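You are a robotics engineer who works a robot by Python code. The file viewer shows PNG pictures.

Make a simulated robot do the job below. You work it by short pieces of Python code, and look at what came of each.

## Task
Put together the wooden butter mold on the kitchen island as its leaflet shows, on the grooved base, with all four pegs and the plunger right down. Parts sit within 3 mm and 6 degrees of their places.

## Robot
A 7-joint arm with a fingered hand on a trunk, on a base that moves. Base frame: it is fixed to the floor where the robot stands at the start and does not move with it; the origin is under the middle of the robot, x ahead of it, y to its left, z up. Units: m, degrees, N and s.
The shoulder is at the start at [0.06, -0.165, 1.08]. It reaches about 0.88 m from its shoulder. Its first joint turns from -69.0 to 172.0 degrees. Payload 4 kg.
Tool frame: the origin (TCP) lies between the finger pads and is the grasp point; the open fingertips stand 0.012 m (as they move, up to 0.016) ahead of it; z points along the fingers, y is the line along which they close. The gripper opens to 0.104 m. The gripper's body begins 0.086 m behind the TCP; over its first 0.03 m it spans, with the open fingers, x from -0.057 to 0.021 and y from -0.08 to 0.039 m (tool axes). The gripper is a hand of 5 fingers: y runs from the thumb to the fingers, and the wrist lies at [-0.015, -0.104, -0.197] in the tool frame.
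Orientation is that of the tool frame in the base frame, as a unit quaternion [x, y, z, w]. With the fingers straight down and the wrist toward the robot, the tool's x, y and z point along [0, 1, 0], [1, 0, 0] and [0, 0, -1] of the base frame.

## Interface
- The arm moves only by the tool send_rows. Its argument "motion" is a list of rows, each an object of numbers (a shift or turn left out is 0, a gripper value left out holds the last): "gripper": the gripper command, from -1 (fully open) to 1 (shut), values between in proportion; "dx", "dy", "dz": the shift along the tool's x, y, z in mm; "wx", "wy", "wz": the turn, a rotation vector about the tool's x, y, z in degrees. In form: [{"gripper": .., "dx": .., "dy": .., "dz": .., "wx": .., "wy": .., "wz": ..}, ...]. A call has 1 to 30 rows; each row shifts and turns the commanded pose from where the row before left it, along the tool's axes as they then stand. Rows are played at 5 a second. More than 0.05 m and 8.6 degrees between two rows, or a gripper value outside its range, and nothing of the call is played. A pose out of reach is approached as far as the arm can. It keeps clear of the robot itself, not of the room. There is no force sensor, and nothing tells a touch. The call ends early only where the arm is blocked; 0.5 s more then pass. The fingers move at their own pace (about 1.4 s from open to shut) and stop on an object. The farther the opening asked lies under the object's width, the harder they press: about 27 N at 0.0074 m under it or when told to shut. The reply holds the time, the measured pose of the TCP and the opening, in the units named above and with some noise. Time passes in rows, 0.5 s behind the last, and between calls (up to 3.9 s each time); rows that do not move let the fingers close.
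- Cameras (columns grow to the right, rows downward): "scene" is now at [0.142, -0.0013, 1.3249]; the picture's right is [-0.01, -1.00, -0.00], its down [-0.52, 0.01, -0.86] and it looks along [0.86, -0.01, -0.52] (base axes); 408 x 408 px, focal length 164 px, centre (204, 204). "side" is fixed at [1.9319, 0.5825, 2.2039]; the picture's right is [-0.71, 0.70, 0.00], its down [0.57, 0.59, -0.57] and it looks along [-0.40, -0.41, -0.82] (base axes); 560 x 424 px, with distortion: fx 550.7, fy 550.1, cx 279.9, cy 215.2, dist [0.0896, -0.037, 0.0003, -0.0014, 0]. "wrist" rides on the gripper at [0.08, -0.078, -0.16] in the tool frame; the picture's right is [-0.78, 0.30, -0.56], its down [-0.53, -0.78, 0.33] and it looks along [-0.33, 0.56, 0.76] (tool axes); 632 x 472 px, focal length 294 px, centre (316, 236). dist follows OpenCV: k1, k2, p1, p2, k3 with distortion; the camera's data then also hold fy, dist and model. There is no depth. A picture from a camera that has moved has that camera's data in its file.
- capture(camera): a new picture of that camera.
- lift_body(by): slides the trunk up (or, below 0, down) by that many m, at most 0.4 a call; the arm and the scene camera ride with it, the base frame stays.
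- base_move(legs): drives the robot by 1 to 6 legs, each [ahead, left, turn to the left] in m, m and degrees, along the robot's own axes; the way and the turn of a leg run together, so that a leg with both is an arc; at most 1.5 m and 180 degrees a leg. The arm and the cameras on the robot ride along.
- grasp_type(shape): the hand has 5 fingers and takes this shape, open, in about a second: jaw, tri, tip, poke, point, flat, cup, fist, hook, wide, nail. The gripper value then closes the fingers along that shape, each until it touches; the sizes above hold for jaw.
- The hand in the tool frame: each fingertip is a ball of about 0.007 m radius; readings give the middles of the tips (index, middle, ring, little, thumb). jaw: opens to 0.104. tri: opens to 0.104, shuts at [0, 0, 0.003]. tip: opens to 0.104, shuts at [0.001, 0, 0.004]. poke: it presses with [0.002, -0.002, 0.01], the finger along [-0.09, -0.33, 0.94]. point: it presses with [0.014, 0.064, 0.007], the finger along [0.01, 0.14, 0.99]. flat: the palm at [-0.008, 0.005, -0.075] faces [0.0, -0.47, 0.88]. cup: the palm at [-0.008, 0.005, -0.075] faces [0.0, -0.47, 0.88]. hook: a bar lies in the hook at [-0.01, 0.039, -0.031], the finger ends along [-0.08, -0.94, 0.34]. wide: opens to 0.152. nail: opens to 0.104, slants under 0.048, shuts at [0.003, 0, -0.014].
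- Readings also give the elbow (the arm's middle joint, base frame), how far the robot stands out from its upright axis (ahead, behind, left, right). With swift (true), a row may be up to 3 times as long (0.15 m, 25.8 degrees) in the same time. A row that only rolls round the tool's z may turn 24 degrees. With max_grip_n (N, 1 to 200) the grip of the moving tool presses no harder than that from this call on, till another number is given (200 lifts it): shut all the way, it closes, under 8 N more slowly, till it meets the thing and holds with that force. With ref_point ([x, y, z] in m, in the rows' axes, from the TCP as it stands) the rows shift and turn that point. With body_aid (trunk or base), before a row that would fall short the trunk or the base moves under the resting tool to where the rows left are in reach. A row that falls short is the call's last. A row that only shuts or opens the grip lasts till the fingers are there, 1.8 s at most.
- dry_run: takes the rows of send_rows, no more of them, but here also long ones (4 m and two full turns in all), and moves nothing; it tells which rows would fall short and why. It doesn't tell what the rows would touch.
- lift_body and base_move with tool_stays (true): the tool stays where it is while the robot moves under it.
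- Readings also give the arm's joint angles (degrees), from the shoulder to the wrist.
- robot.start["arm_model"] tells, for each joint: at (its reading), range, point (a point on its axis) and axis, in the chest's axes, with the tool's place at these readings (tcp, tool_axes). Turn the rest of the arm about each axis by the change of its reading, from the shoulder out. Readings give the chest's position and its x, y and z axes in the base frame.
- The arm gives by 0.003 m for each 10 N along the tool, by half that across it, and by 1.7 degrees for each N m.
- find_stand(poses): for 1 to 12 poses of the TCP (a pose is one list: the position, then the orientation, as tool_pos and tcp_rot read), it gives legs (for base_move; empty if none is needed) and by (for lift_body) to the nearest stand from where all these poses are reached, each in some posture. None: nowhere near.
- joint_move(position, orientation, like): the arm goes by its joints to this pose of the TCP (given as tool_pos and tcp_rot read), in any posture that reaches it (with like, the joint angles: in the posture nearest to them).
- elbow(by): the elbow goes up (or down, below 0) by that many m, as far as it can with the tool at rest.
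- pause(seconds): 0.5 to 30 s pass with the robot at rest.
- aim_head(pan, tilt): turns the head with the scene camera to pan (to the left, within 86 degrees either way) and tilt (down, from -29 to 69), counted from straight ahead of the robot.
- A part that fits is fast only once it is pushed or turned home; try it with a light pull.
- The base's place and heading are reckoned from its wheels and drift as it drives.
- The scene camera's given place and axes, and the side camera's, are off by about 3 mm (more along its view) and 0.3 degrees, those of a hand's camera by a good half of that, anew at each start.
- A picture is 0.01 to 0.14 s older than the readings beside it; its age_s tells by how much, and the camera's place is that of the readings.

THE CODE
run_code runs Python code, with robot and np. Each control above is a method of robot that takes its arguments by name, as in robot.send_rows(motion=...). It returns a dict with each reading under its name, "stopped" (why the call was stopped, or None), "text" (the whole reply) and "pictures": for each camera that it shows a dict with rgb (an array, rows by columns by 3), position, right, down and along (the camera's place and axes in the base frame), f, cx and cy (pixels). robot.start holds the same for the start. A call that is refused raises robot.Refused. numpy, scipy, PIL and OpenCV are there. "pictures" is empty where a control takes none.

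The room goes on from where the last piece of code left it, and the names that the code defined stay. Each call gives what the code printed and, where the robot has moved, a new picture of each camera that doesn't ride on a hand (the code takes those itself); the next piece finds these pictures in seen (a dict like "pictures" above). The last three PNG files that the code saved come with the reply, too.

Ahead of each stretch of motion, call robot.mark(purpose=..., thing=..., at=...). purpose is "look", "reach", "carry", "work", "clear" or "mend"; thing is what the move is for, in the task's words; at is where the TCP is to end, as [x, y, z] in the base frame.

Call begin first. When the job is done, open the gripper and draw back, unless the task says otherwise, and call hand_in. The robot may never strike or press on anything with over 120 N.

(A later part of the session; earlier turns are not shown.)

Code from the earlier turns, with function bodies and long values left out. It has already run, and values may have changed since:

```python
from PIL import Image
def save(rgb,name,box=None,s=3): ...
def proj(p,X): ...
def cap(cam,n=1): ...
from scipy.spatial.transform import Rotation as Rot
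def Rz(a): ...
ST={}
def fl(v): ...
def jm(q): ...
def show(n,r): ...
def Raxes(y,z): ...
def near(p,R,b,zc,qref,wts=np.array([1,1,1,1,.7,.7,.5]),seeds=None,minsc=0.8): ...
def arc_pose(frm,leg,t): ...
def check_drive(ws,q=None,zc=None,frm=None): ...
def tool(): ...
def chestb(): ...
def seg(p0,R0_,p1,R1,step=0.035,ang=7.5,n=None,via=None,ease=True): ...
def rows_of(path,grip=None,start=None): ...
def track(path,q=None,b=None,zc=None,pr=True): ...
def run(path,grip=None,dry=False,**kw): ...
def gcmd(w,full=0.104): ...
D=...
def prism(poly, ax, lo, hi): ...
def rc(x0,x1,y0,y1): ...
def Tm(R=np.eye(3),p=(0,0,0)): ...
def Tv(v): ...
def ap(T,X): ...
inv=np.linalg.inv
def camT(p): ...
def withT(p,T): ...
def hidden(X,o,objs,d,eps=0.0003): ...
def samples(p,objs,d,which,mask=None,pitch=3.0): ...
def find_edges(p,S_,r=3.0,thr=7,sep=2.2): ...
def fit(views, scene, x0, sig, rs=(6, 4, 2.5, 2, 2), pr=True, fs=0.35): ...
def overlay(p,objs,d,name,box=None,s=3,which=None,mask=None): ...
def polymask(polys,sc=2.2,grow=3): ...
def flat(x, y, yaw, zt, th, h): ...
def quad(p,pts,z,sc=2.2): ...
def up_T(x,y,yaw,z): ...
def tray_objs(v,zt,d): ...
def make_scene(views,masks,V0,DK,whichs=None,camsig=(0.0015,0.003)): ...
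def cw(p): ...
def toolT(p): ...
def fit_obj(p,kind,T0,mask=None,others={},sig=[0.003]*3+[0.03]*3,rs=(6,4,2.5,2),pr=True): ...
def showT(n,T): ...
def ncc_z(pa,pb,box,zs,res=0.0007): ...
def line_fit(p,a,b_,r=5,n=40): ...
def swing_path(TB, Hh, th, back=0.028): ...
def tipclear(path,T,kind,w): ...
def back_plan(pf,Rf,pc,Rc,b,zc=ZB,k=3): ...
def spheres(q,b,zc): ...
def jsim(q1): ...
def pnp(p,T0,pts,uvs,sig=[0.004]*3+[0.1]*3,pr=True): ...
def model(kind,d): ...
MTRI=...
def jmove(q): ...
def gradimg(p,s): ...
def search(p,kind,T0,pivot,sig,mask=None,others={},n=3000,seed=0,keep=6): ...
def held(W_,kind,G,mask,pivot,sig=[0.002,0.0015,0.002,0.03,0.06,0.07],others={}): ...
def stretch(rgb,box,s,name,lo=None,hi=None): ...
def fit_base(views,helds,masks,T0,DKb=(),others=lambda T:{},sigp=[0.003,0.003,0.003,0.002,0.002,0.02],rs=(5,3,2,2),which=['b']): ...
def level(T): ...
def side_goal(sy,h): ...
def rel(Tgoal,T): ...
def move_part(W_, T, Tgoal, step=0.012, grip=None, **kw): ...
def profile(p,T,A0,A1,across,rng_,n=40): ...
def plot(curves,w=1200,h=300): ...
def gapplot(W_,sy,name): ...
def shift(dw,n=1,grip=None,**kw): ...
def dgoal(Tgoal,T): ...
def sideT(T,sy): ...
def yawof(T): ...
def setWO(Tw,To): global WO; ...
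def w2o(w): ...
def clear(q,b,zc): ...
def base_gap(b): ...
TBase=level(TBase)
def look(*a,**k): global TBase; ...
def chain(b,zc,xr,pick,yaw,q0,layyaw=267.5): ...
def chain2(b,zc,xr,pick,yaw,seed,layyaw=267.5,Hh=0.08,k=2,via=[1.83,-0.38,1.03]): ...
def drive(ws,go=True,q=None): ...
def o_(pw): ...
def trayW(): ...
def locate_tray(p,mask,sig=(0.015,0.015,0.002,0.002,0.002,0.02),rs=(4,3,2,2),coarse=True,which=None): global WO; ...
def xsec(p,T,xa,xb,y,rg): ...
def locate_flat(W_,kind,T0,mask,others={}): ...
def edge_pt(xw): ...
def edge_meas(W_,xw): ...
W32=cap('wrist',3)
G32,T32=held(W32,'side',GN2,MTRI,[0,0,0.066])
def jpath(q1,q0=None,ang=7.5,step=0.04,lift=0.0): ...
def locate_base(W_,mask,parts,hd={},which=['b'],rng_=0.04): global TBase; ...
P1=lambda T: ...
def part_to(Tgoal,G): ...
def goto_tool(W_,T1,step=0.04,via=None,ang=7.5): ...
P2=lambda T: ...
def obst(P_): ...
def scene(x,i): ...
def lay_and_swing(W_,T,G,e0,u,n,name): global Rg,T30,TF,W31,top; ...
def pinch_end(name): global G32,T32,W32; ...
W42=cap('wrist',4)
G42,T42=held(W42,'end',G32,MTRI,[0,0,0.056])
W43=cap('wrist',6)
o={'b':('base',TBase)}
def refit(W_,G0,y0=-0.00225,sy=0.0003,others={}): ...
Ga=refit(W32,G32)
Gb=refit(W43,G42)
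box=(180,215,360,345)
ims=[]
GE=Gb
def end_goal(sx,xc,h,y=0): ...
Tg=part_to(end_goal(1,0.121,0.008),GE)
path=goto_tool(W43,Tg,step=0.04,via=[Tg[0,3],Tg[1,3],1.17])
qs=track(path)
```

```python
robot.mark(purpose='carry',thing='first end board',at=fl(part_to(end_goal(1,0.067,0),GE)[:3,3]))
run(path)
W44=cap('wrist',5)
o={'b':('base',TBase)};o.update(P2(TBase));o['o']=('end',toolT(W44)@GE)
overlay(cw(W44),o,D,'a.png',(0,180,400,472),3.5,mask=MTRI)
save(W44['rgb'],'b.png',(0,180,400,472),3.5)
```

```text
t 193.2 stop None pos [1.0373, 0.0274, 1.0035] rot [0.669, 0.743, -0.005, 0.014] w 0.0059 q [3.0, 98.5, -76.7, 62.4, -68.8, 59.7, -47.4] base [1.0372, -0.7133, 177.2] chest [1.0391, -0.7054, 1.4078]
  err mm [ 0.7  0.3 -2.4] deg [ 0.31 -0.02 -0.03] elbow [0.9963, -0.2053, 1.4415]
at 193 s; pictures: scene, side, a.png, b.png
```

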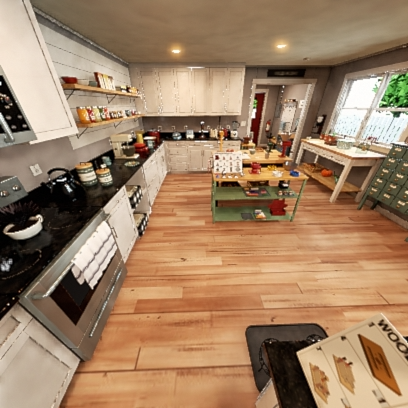

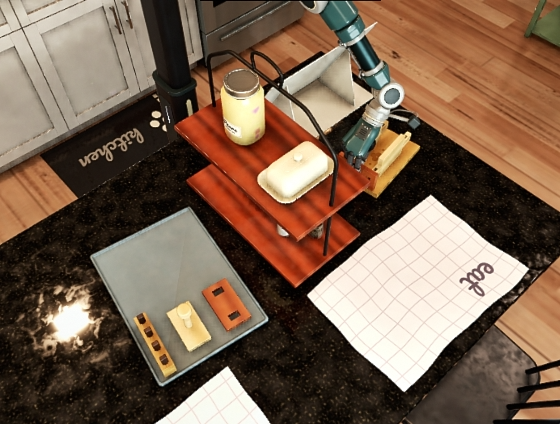

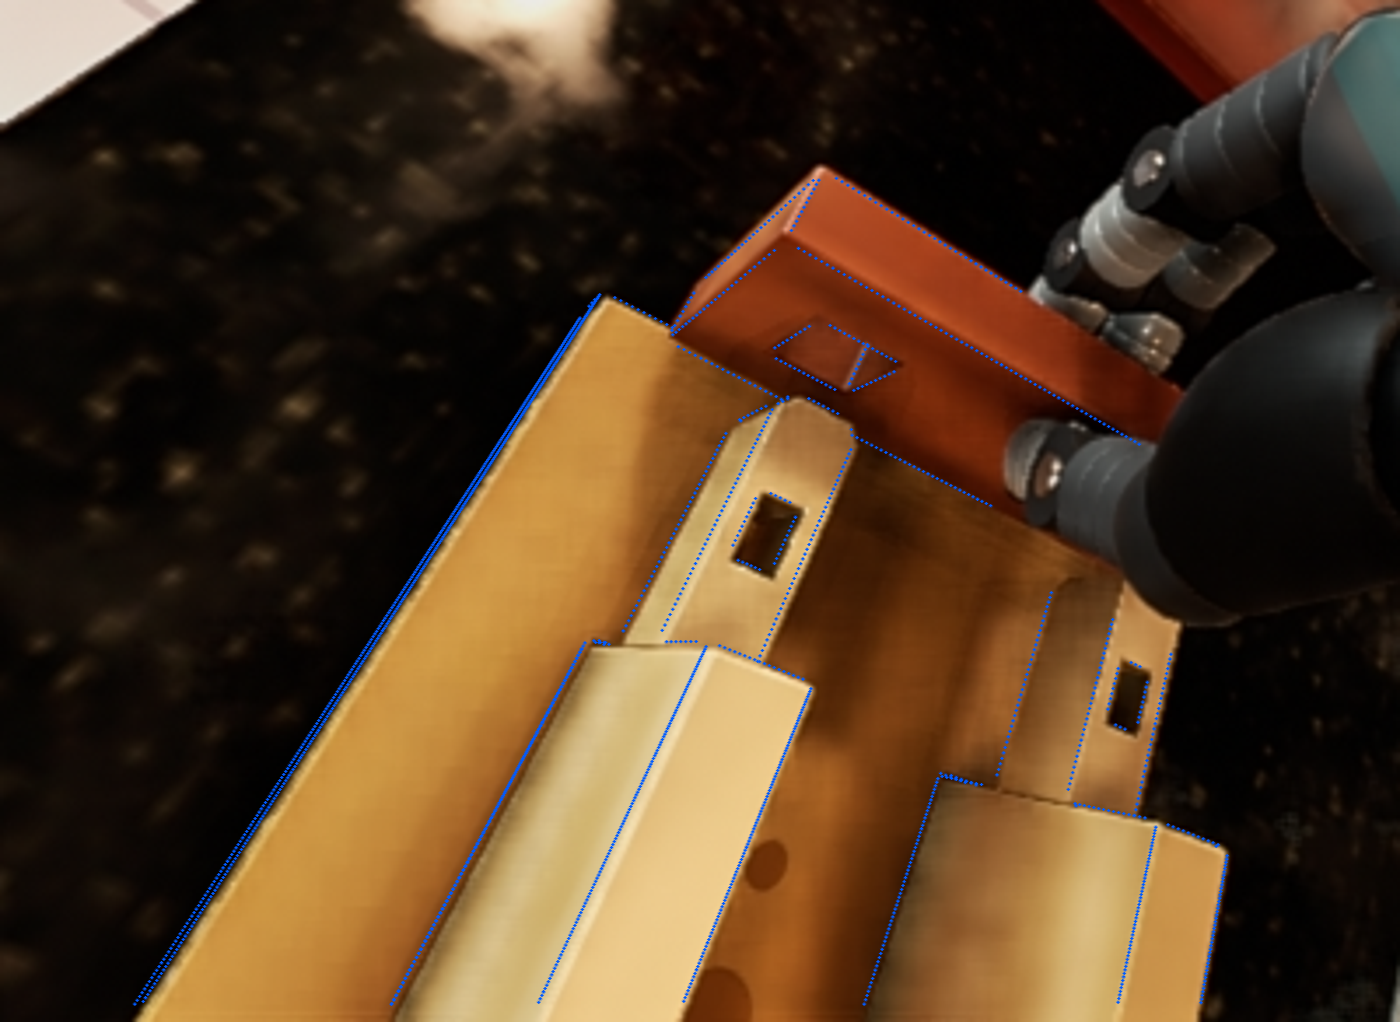

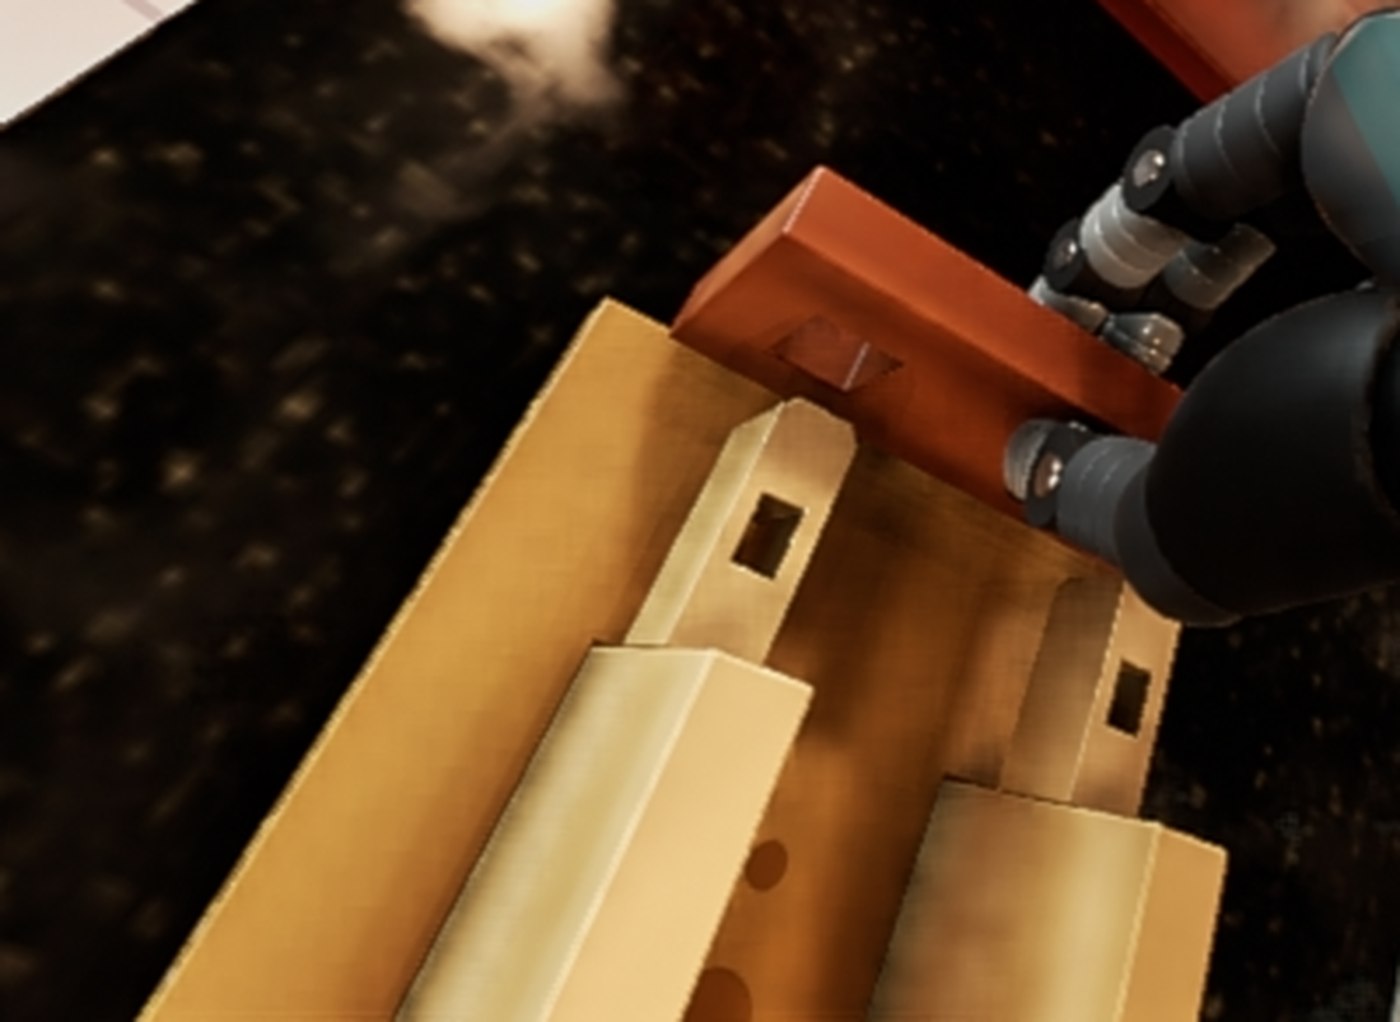

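```python
def fit_frame(W_,mask,hd={},extra=lambda T:{},free=True,rs=(4,3,2,1.5),wh=('b','s1','s2')):
    # base + both sides (each free to sit anywhere in its groove)
    global TBase,SO
    T0=level(TBase);p=cw(W_)
    def objs(x):
        T=T0@Tv(x[:6]);o={'b':('base',T)}
        for k,sy,z in(('s1',1,x[6:9]),('s2',-1,x[9:12])): o[k]=('side',T@Tm(Rz(180+np.degrees(z[2])),[z[0],sy*0.04+z[1],-D['GD']]))
        o.update(extra(T));o.update(hd);return o
    sg=[0.0006,0.0006,0.006] if free else [1e-5]*3
    x=fit([p],lambda x,i:(p,objs(x),D,list(wh),mask),np.r_[np.zeros(6),SO],[0.003,0.003,0.003,0.004,0.004,0.01]+sg*2,rs=rs)
    TBase=T0@Tv(x[:6]);print('  base',np.round(TBase[:3,3]*1000,1),np.round(np.degrees(Rot.from_matrix(TBase[:3,:3]).as_rotvec()),2),'sides',np.round(x[6:]*[1e3,1e3,57.3,1e3,1e3,57.3],2))
    fit_frame.so=x[6:];return objs(x)
SO=np.zeros(6)
o={'b':('base',TBase)};o.update(P2(TBase))
G44=refit(W44,GE,others=o);T44=toolT(W44)@G44
o=fit_frame(W44,MTRI,{'o':('end',T44)})
rel(end_goal(1,0.114,0),T44)
overlay(cw(W44),o,D,'a.png',(0,180,400,472),3.5,mask=MTRI)
for k in('s1','s2'): print(k,np.round(ap(inv(T44)@o[k][1],[[-0.104,0,0.053],[-0.06,0,0.053]])*1000,2))
```

```text
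fit [((0, 'o'), 133, 0.17)]
pivot [ 0.81 -1.47  6.33] x [ 1.    -0.015 -0.024] z [-0.024  0.013 -1.   ] sd [0.0002 0.0005 0.001  0.0032 0.0044 0.0031]
fit [((0, 'b'), 85, 0.06), ((0, 's1'), 259, 0.15), ((0, 's2'), 117, 0.38)]
  base [916.9   7.5 932.6] [-0.5  -0.25  7.59] sides [-0.13  0.08 -0.01 -0.11 -1.05  0.87]
  part vs goal mm [ 2.76 -7.12  9.93] deg [ 0.32  0.03 -0.81]
s1 [[37.02 17.98 37.99]
 [36.41 61.98 37.75]]
s2 [[-42.5   16.86  37.95]
 [-43.78  60.84  37.71]]
at 193 s; pictures: a.png
```

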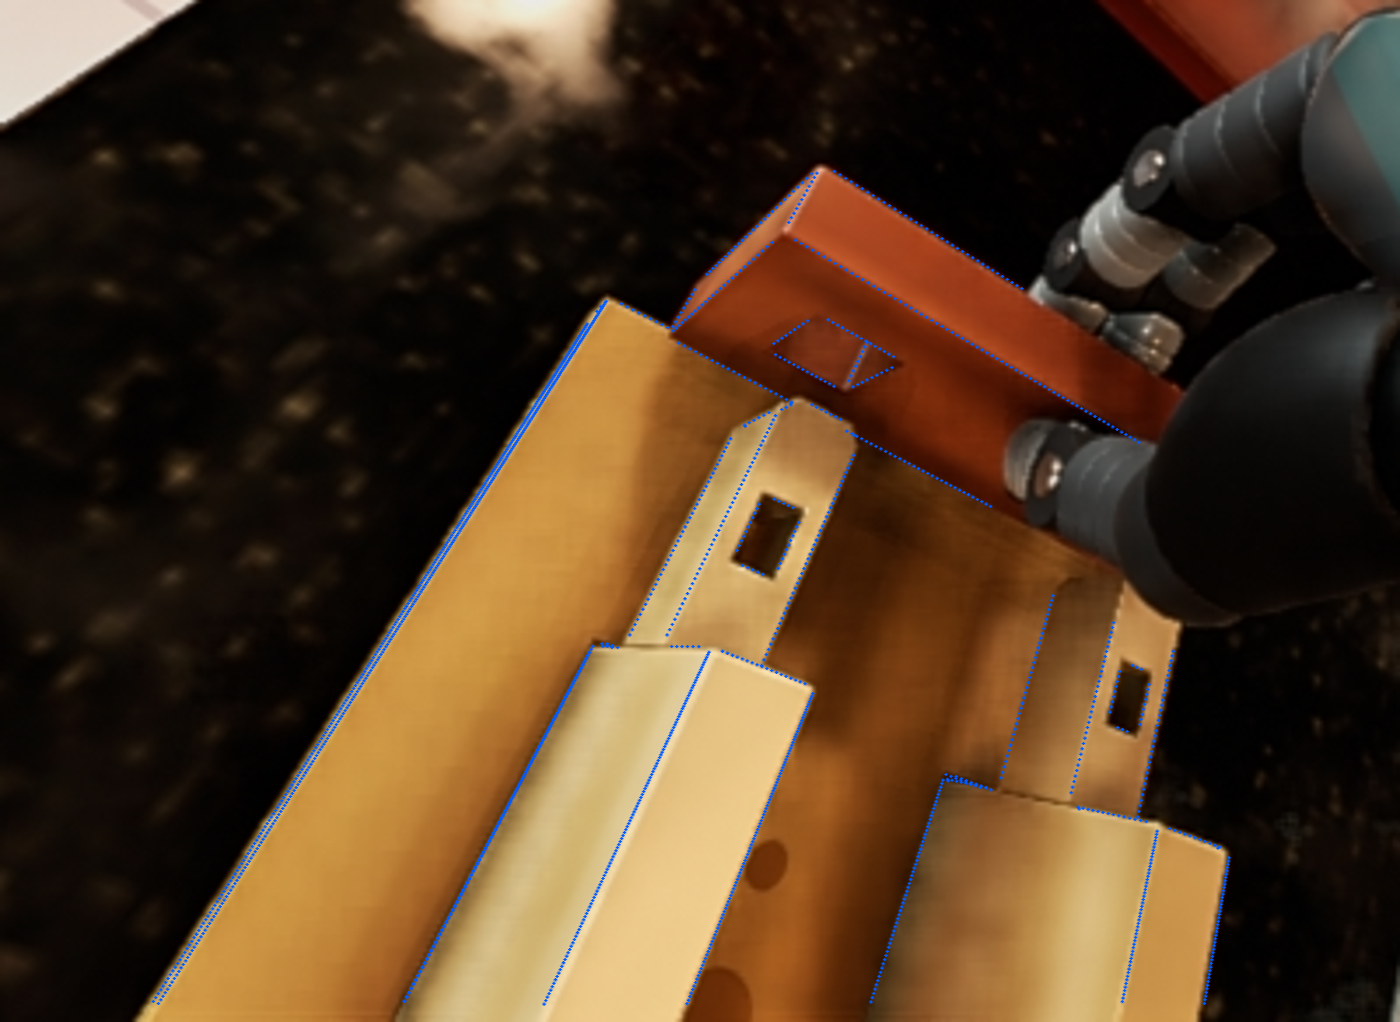

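```python
move_part(W44,T44,end_goal(1,0.1137,0.0008,-0.0001),step=0.005)
W45=cap('wrist',6)
o={'b':('base',TBase)};o.update(P2(TBase))
G45=refit(W45,G44,others=o);T45=toolT(W45)@G45
SO=fit_frame.so
o=fit_frame(W45,MTRI,{'o':('end',T45)})
rel(end_goal(1,0.114,0),T45)
for k in('s1','s2'): print(k,np.round(ap(inv(T45)@o[k][1],[[-0.104,0,0.053],[-0.06,0,0.053]])*1000,2).tolist())
print('cam in base',np.round((inv(TBase)@toolT(W45))[:3,3]*1000,2),ST['fingertips'])
overlay(cw(W45),o,D,'a.png',(160,215,360,365),7,mask=MTRI)
stretch(W45['rgb'],(160,215,360,365),7,'b.png')
```

```text
t 194.6 stop None pos [1.0302, 0.0232, 0.996] rot [0.666, 0.746, -0.007, 0.015] w 0.0059 q [3.1, 97.5, -75.6, 62.6, -70.7, 60.0, -46.0] base [1.0372, -0.7133, 177.2] chest [1.039, -0.7054, 1.4079]
  err mm [ 0.2 -0.3  1.6] deg [-0.32  0.38 -0.33] elbow [0.9997, -0.2055, 1.4332]
fit [((0, 'o'), 116, 0.11)]
pivot [ 0.96 -1.77  5.72] x [ 1.    -0.013 -0.019] z [-0.019  0.012 -1.   ] sd [0.0002 0.0005 0.0011 0.0039 0.0033 0.0035]
fit [((0, 'b'), 55, 0.1), ((0, 's1'), 243, 0.32), ((0, 's2'), 121, 0.32)]
  base [918.6   8.1 925. ] [ 0.88 -0.83  7.63] sides [ 0.13  0.01  0.34  0.16 -5.77  2.08]
  part vs goal mm [0.53 2.56 7.39] deg [ 1.01  1.67 -0.46]
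s1 [[38.84, 8.36, 41.63], [38.23, 52.35, 40.83]]
s2 [[-43.75, 7.71, 39.22], [-45.68, 51.66, 38.39]]
cam in base [114.23   1.43  69.1 ] [[0.0086, 0.0096, 0.0047], [-0.0077, 0.0097, 0.0037], [-0.0248, -0.0033, -0.066], [-0.0368, -0.0059, -0.0706], [0.0007, -0.0143, 0.0032]]
at 195 s; pictures: scene, side, a.png, b.png
```

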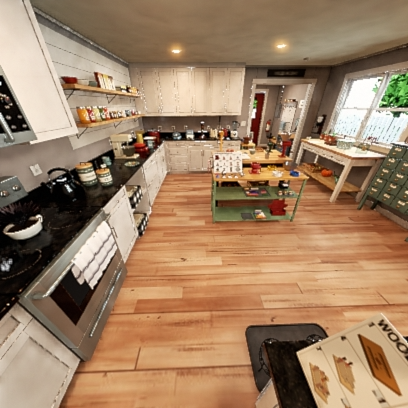

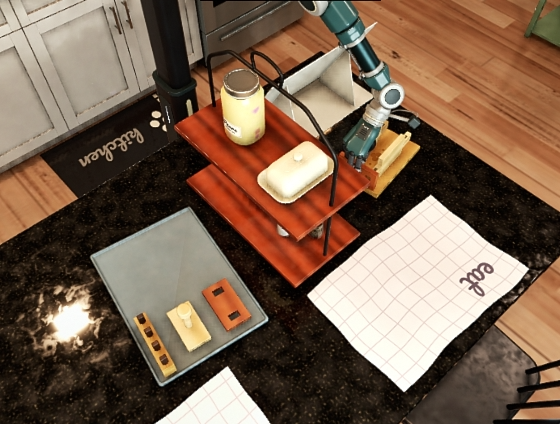

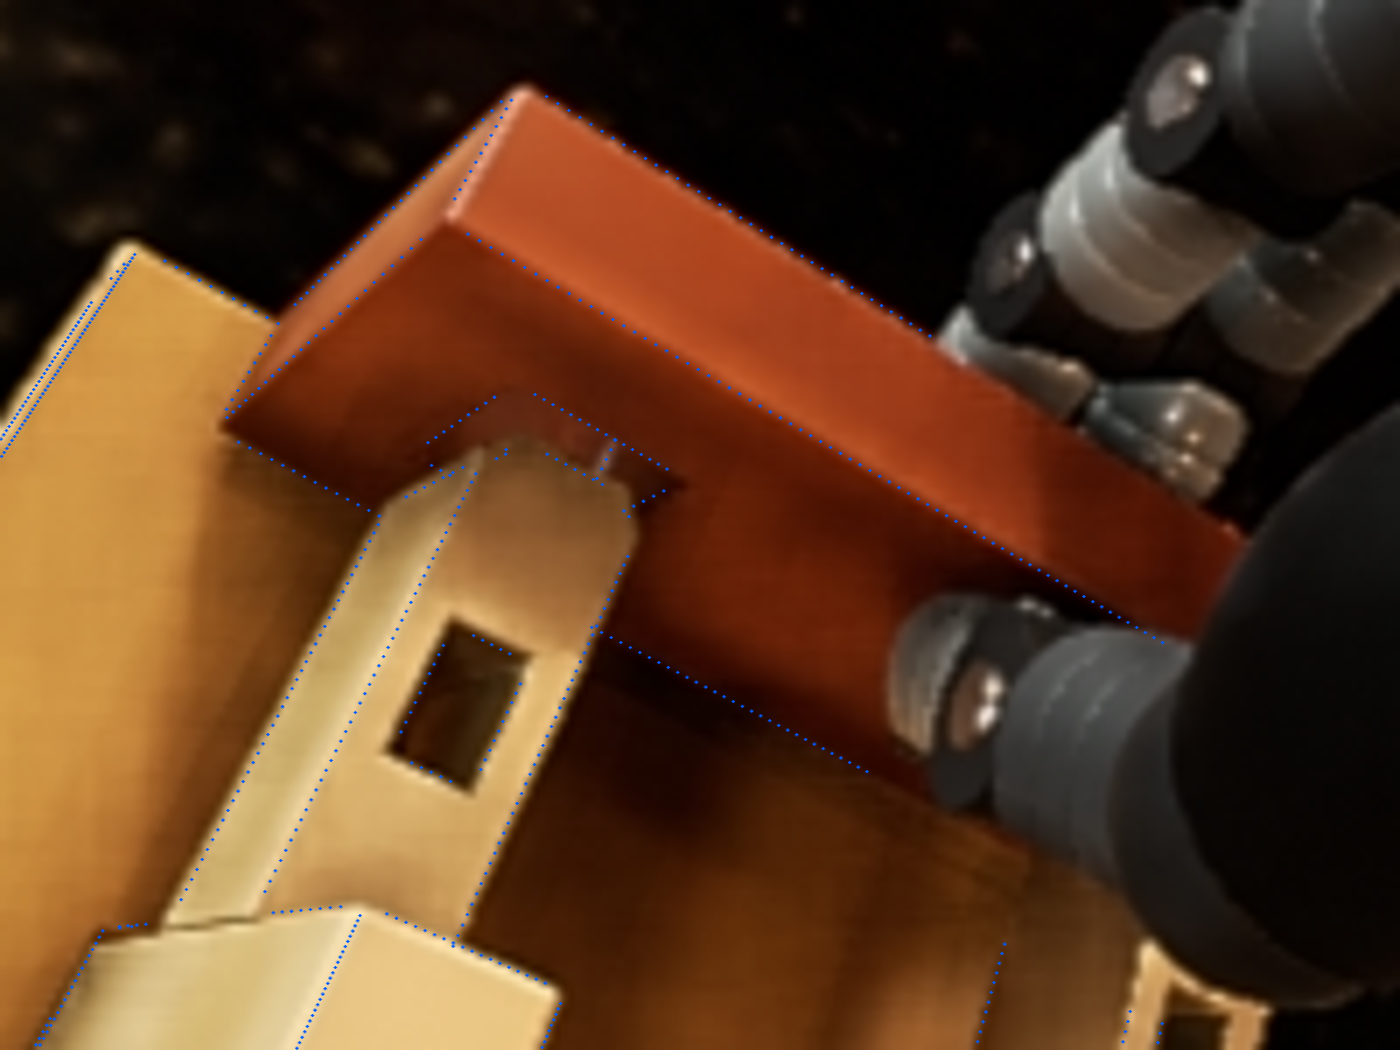

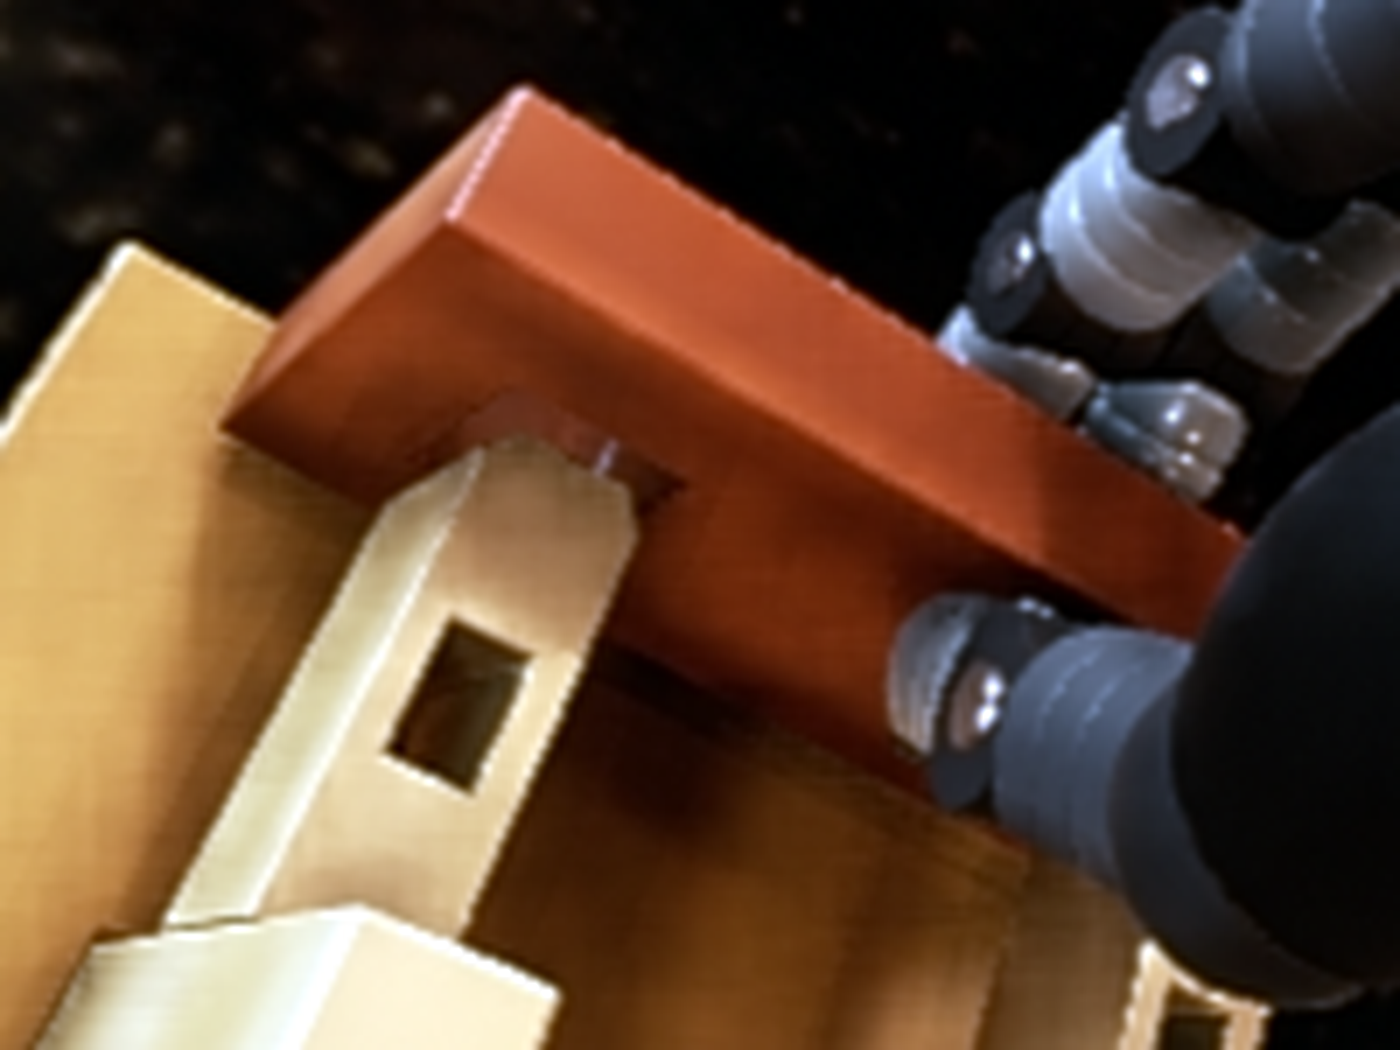

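```python
def fit_frame(W_,mask,hd={},extra=lambda T:{},free=True,rs=(3,2,1.5),wh=('b','s1','s2'),srch=True,T0=None):
    global TBase
    T0=TBase if T0 is None else T0;p=cw(W_)
    def objs(x,T0):
        T=T0@Tv(x[:6]);o={'b':('base',T)}
        for k,sy,z in(('s1',1,x[6:9]),('s2',-1,x[9:12])): o[k]=('side',T@Tm(Rz(180+np.degrees(z[2])),[z[0],sy*0.04+z[1],-D['GD']]))
        o.update(extra(T));o.update(hd);return o
    x0=np.r_[np.zeros(6),SO]
    if srch:
        S_=samples(p,objs(x0,T0),D,list(wh),mask,pitch=4);X=ap(inv(T0),np.array([s[3] for s in S_]));TG=np.array([s[5] for s in S_]);h,w=p['rgb'].shape[:2]
        Gs={s:gradimg(p,s) for s in(2.0,1.0)};sig=np.array([0.0015]*3+[0.005]*3);Pv=Tm(p=X.mean(0));Pi=inv(Pv)
        def score(z,s):
            u=proj(p,ap(T0@Pv@Tv(z*sig)@Pi,X));c=np.clip(u[:,0].astype(int),0,w-1);r=np.clip(u[:,1].astype(int),0,h-1)
            v=np.linalg.norm(-Gs[s][0][r,c]*TG[:,1:]+Gs[s][1][r,c]*TG[:,:1],axis=1);return (v/(v+25)).mean()-0.001*(z@z)
        rng=np.random.default_rng(0);Z=rng.normal(size=(1500,6));Z[0]=0
        for s,k,sp,m in[(2.0,30,0.35,20),(2.0,15,0.2,30),(1.0,8,0.1,40)]:
            sc=np.array([score(z,s) for z in Z]);Z=Z[np.argsort(-sc)[:k]];Z=np.vstack([Z]+[Z+rng.normal(size=Z.shape)*sp for _ in range(m)])
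        sc=np.array([score(z,1.0) for z in Z]);T0=T0@Pv@Tv(Z[sc.argmax()]*sig)@Pi
    sg=[0.0002,0.0002,0.002] if free else [1e-5]*3
    x=fit([p],lambda x,i:(p,objs(x,T0),D,list(wh),mask),x0,[0.002,0.002,0.002,0.004,0.004,0.01]+sg*2,rs=rs)
    TBase=T0@Tv(x[:6]);print('  base',np.round(TBase[:3,3]*1000,1),np.round(np.degrees(Rot.from_matrix(TBase[:3,:3]).as_rotvec()),2),'sides',np.round(x[6:]*[1e3,1e3,57.3,1e3,1e3,57.3],2))
    fit_frame.so=x[6:];return objs(x,T0)
SO=np.zeros(6)
Tb0=Tm(Rz(7.55),[0.9167,0.0085,0.9335])
for W_,T_ in((W44,T44),(W45,T45)):
    o=fit_frame(W_,MTRI,{'o':('end',T_)},T0=Tb0)
    rel(end_goal(1,0.114,0),T_)
    for k in('s1','s2'): print(k,np.round(ap(inv(T_)@o[k][1],[[-0.104,0,0.053],[-0.06,0,0.053]])*1000,2).tolist())
    print('tool in base',np.round((inv(TBase)@toolT(W_))[:3,3]*1000,2))
overlay(cw(W45),o,D,'a.png',(0,180,400,472),3.5,mask=MTRI)
overlay(cw(W45),o,D,'b.png',(160,215,360,365),7,mask=MTRI)
```

```text
fit [((0, 'b'), 53, 0.24), ((0, 's1'), 192, 0.2), ((0, 's2'), 120, 0.35)]
  base [916.6   7.6 933. ] [ 0.34 -0.05  7.73] sides [-0.01  0.07  0.35 -0.11  0.11  0.14]
  part vs goal mm [ 2.55 -7.37  9.71] deg [ 0.18  0.88 -0.95]
s1 [[37.26, 18.13, 38.82], [36.26, 62.12, 38.67]]
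s2 [[-43.05, 16.89, 37.58], [-43.89, 60.88, 37.44]]
tool in base [122.93   2.81  72.07]
fit [((0, 'b'), 76, 0.22), ((0, 's1'), 217, 0.21), ((0, 's2'), 115, 0.52)]
  base [916.3   9.  932.5] [0.43 0.21 7.4 ] sides [-0.22  0.03  0.58  0.01  0.16  0.2 ]
  part vs goal mm [-0.33  0.54  1.99] deg [-0.05  1.29 -0.24]
s1 [[40.32, 9.81, 46.94], [39.69, 53.81, 46.97]]
s2 [[-40.2, 9.24, 45.13], [-40.55, 53.24, 45.16]]
tool in base [115.09   0.17  63.75]
at 195 s; pictures: a.png, b.png
```

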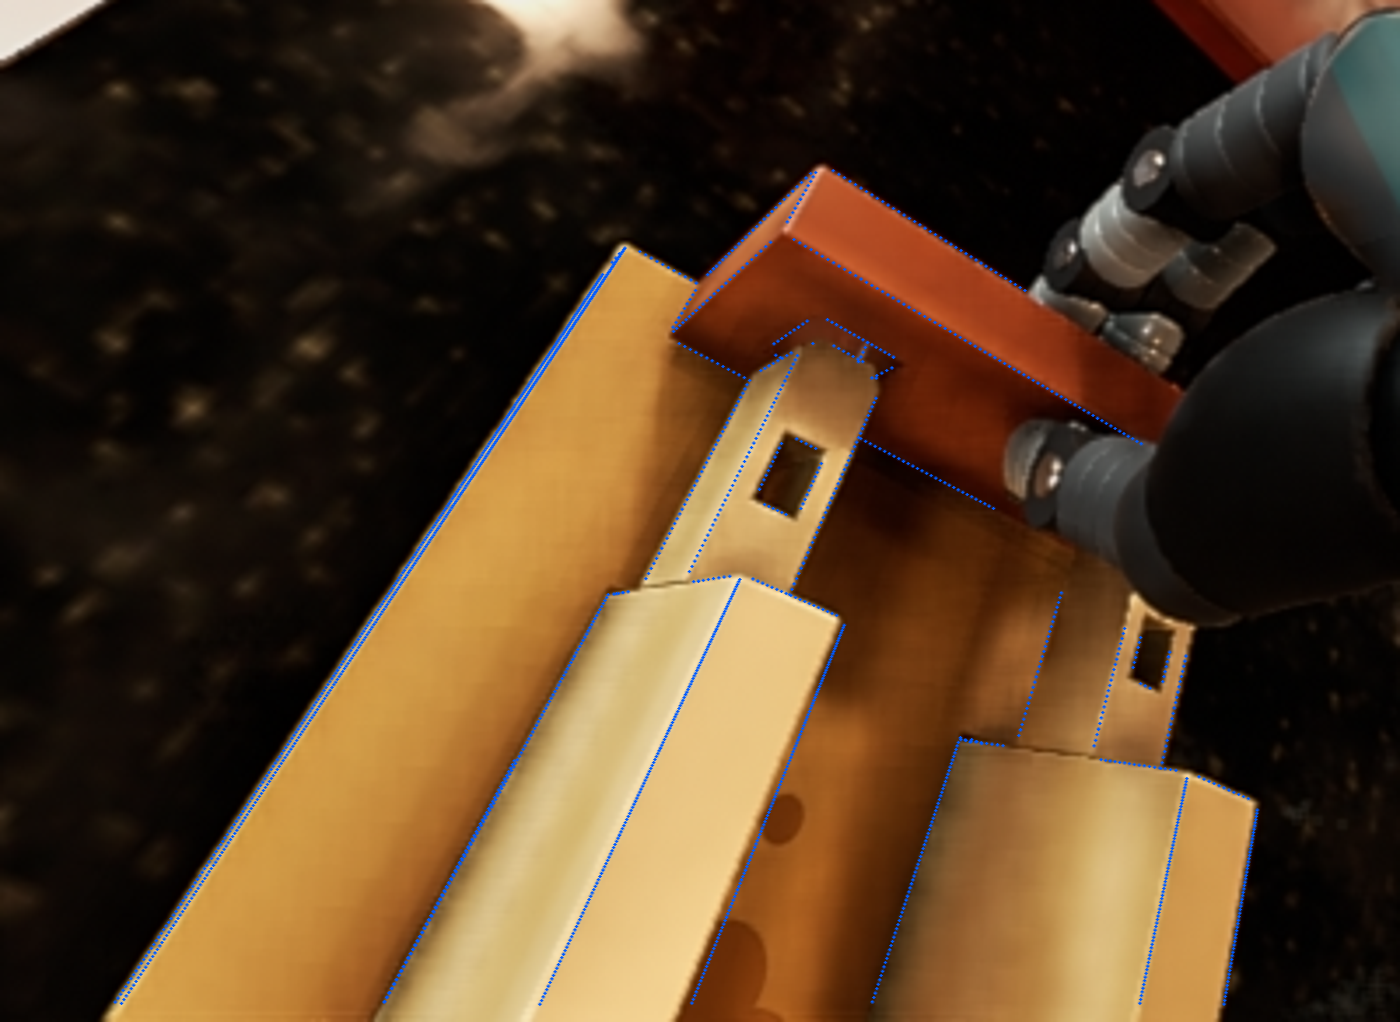

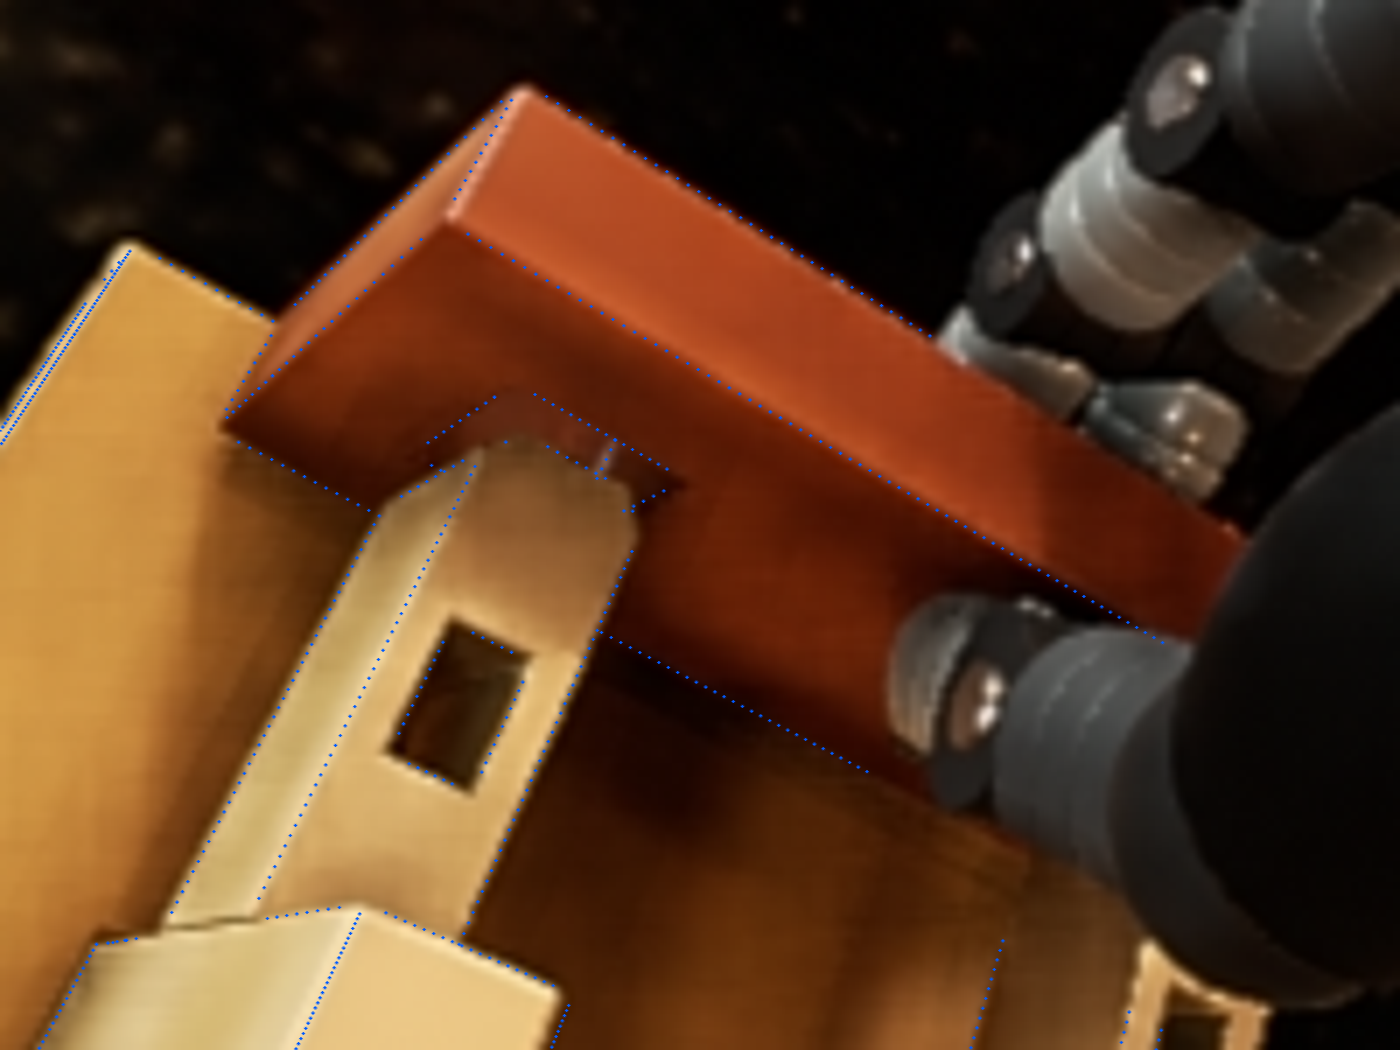

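```python
Tg=Tm(Rot.from_rotvec([0.15,0,0],degrees=True).as_matrix()@level(TBase)[:3,:3]@Rz(90),ap(TBase,[0.114,0,-0.0007]))
move_part(W45,T45,Tg,step=0.002)
W46=cap('wrist',6)
o={'b':('base',TBase)};o.update(P2(TBase))
G46=refit(W46,G45,others=o);T46=toolT(W46)@G46
o=fit_frame(W46,MTRI,{'o':('end',T46)},T0=Tb0)
rel(end_goal(1,0.114,0),T46)
for k in('s1','s2'): print(k,np.round(ap(inv(T46)@o[k][1],[[-0.104,0,0.053],[-0.06,0,0.053]])*1000,2).tolist())
print('tool in base',np.round((inv(TBase)@toolT(W46))[:3,3]*1000,2),ST['fingertips'])
for W_ in(W44,W45,W46): print(np.round(toolT(W_)[:3,3]*1000,1))
overlay(cw(W46),o,D,'a.png',(160,215,360,365),7,mask=MTRI)
save(np.clip(128+3*(W46['rgb']-W45['rgb']),0,255),'b.png',(160,215,360,365),5)
```

```text
t 196.0 stop None pos [1.0304, 0.023, 0.993] rot [0.662, 0.75, 0.004, 0.011] w 0.0059 q [2.8, 97.6, -75.4, 64.1, -72.8, 59.0, -43.5] base [1.0372, -0.7133, 177.2] chest [1.039, -0.7054, 1.4079]
  err mm [-0.3  0.5 -0.3] deg [ 0.24 -0.47  0.42] elbow [1.0009, -0.2017, 1.4356]
fit [((0, 'o'), 99, 0.11)]
pivot [ 0.97 -1.89  5.81] x [ 1.    -0.017 -0.026] z [-0.026  0.025 -0.999] sd [0.0002 0.0005 0.001  0.0088 0.0049 0.0037]
fit [((0, 'b'), 104, 0.2), ((0, 's1'), 262, 0.26), ((0, 's2'), 119, 0.59)]
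  base [917.1   8.3 931.8] [ 0.39 -0.    7.81] sides [-0.03  0.04  0.27 -0.25  0.17  0.1 ]
  part vs goal mm [-0.31  0.99 -0.92] deg [ 0.3  -0.32  0.21]
s1 [[41.15, 9.14, 48.65], [41.1, 53.14, 48.42]]
s2 [[-39.03, 9.66, 49.09], [-38.95, 53.66, 48.86]]
tool in base [115.06  -1.5   60.94] [[0.0086, 0.0096, 0.0047], [-0.0077, 0.0097, 0.0037], [-0.0248, -0.0033, -0.066], [-0.0368, -0.0059, -0.0706], [0.0007, -0.0143, 0.0032]]
[1038.    26.5 1005.3]
[1030.6   23.6  995.9]
[1031.3   22.   992.8]
at 196 s; pictures: scene, side, a.png, b.png
```

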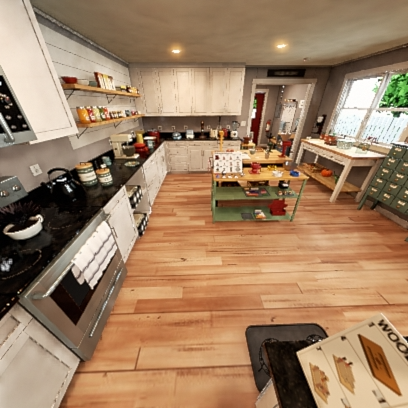

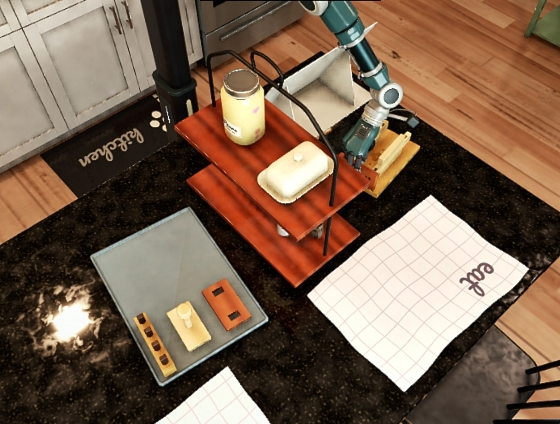

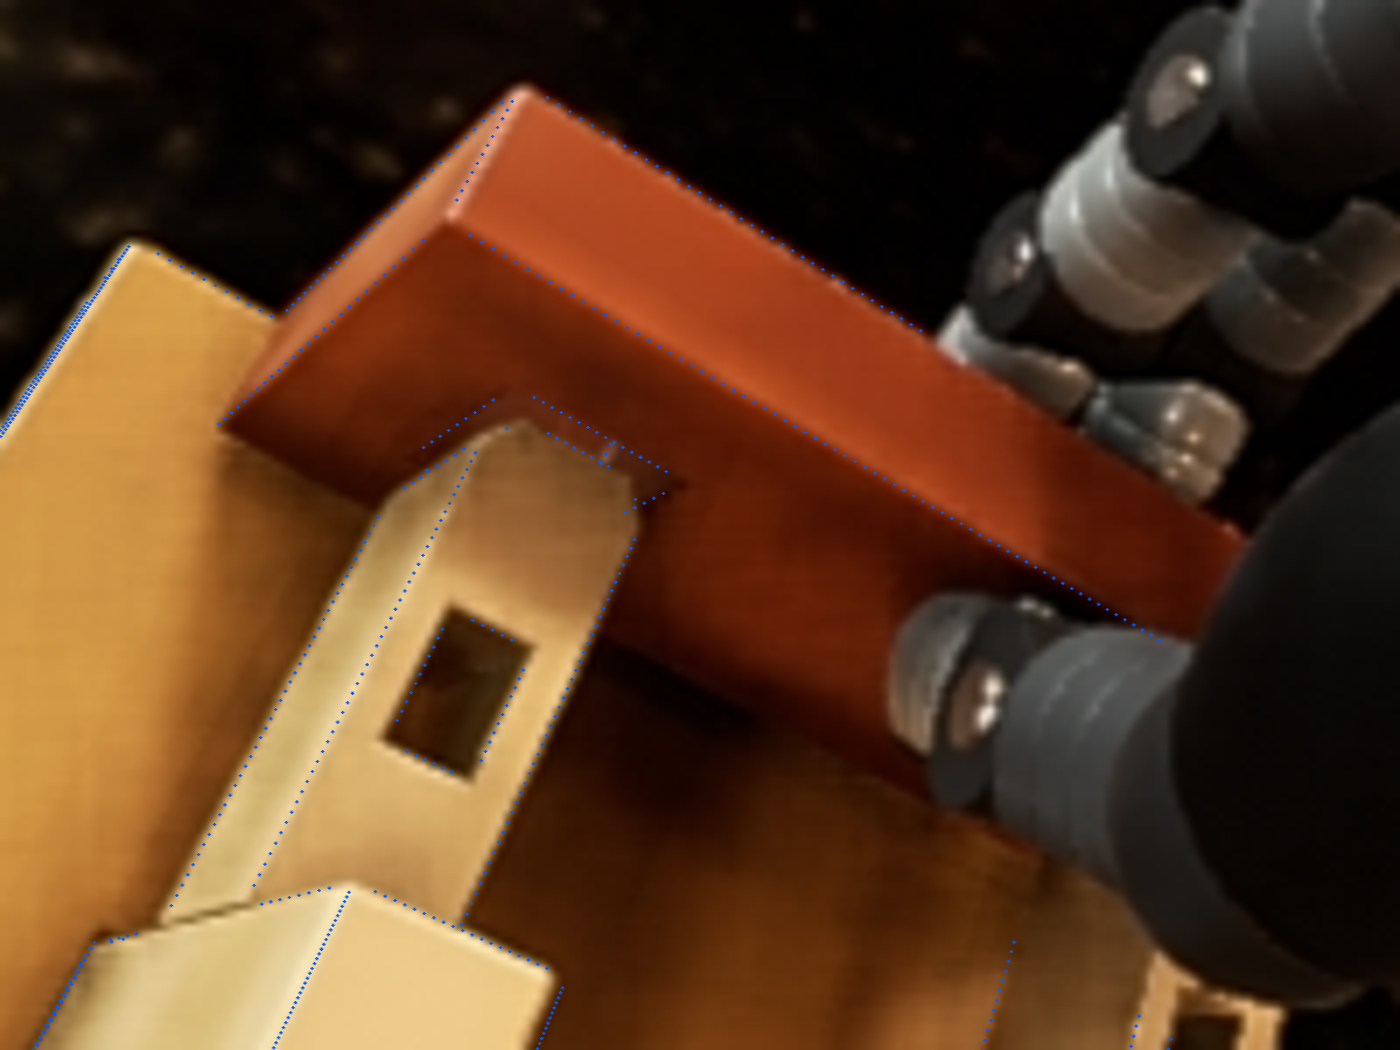

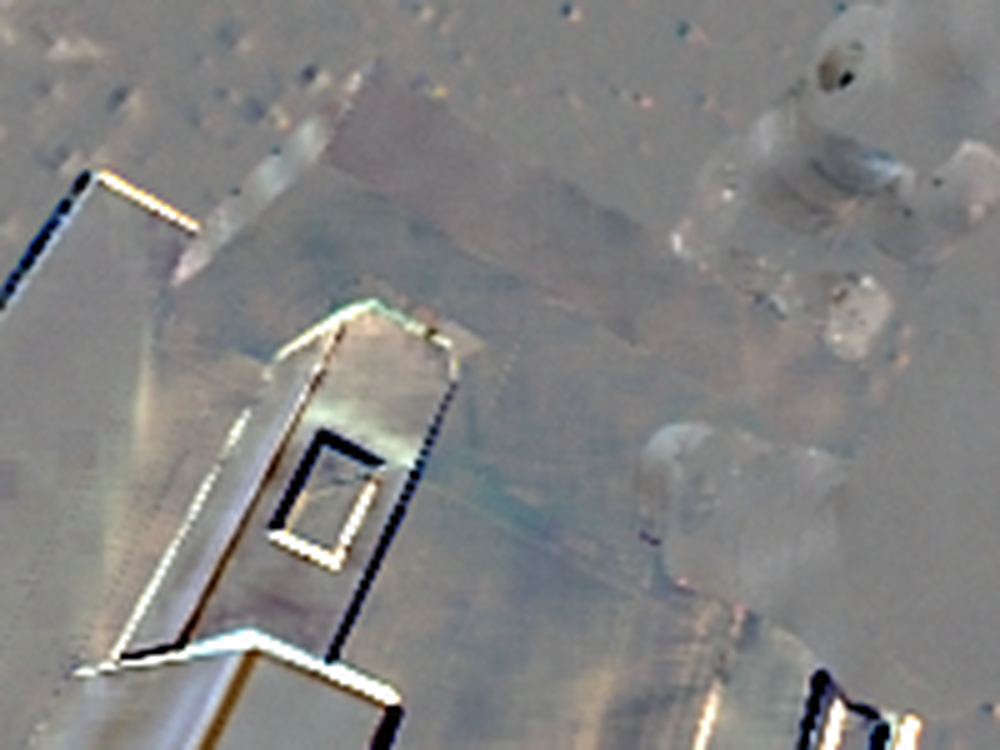

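```python
robot.mark(purpose='work',thing='first end board, slide onto the tenons',at=fl(part_to(end_goal(1,0.067,0),G46)[:3,3]))
Lb=Rz(7.6)
shift(Lb@[-0.006,0.0009,0.0001],n=3)
W47=cap('wrist',6)
def chk(W_,Wp,G,sx=1,extra=lambda T:{}):
    o={'b':('base',TBase)};o.update(P2(TBase))
    G=refit(W_,G,others=o);T=toolT(W_)@G
    o=fit_frame(W_,MTRI,{'o':('end',T)},T0=Tb0,extra=extra)
    rel(end_goal(sx,0.067,0),T)
    for k in('s1','s2'): print(k,np.round(ap(inv(T)@o[k][1],[[-0.104*sx,0,0.053],[-0.06*sx,0,0.053]])*1000,2).tolist())
    print('tool in base',np.round((inv(TBase)@toolT(W_))[:3,3]*1000,2),np.round(toolT(W_)[:3,3]*1000,1),ST['fingertips'])
    overlay(cw(W_),o,D,'a.png',(160,215,360,365),7,mask=MTRI)
    save(np.clip(128+3*(W_['rgb']-Wp['rgb']),0,255),'b.png',(160,215,360,365),5);return G,T
G47,T47=chk(W47,W46,G45)
```

```text
t 196.9 stop None pos [1.0246, 0.0241, 0.9933] rot [0.663, 0.748, 0.004, 0.012] w 0.0059 q [3.1, 97.3, -74.3, 63.8, -73.8, 60.3, -43.1] base [1.0372, -0.7133, 177.2] chest [1.0393, -0.7052, 1.4078]
  err mm [0.3 1.  0.2] deg [-0.07 -0.09 -0.24] elbow [0.9987, -0.2032, 1.4331]
fit [((0, 'o'), 108, 0.12)]
pivot [ 0.9  -1.67  6.  ] x [ 1.    -0.013 -0.019] z [-0.019 -0.019 -1.   ] sd [0.0002 0.0005 0.0011 0.004  0.0044 0.0035]
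fit [((0, 'b'), 90, 0.3), ((0, 's1'), 226, 0.21), ((0, 's2'), 116, 0.42)]
  base [915.7   8.2 931.8] [0.49 0.02 7.32] sides [-0.46  0.05  0.82 -0.05  0.1   0.29]
  part vs goal mm [  1.35 -43.81  -0.  ] deg [-2.37  0.12  0.35]
s1 [[40.13, 5.04, 48.34], [39.77, 49.0, 50.16]]
s2 [[-40.78, 5.12, 48.16], [-40.74, 49.08, 49.98]]
tool in base [110.02   0.68  62.01] [1024.8   22.3  993.8] [[0.0086, 0.0096, 0.0047], [-0.0077, 0.0097, 0.0037], [-0.0248, -0.0033, -0.066], [-0.0368, -0.0059, -0.0706], [0.0007, -0.0143, 0.0032]]
at 197 s; pictures: scene, side, a.png, b.png
```

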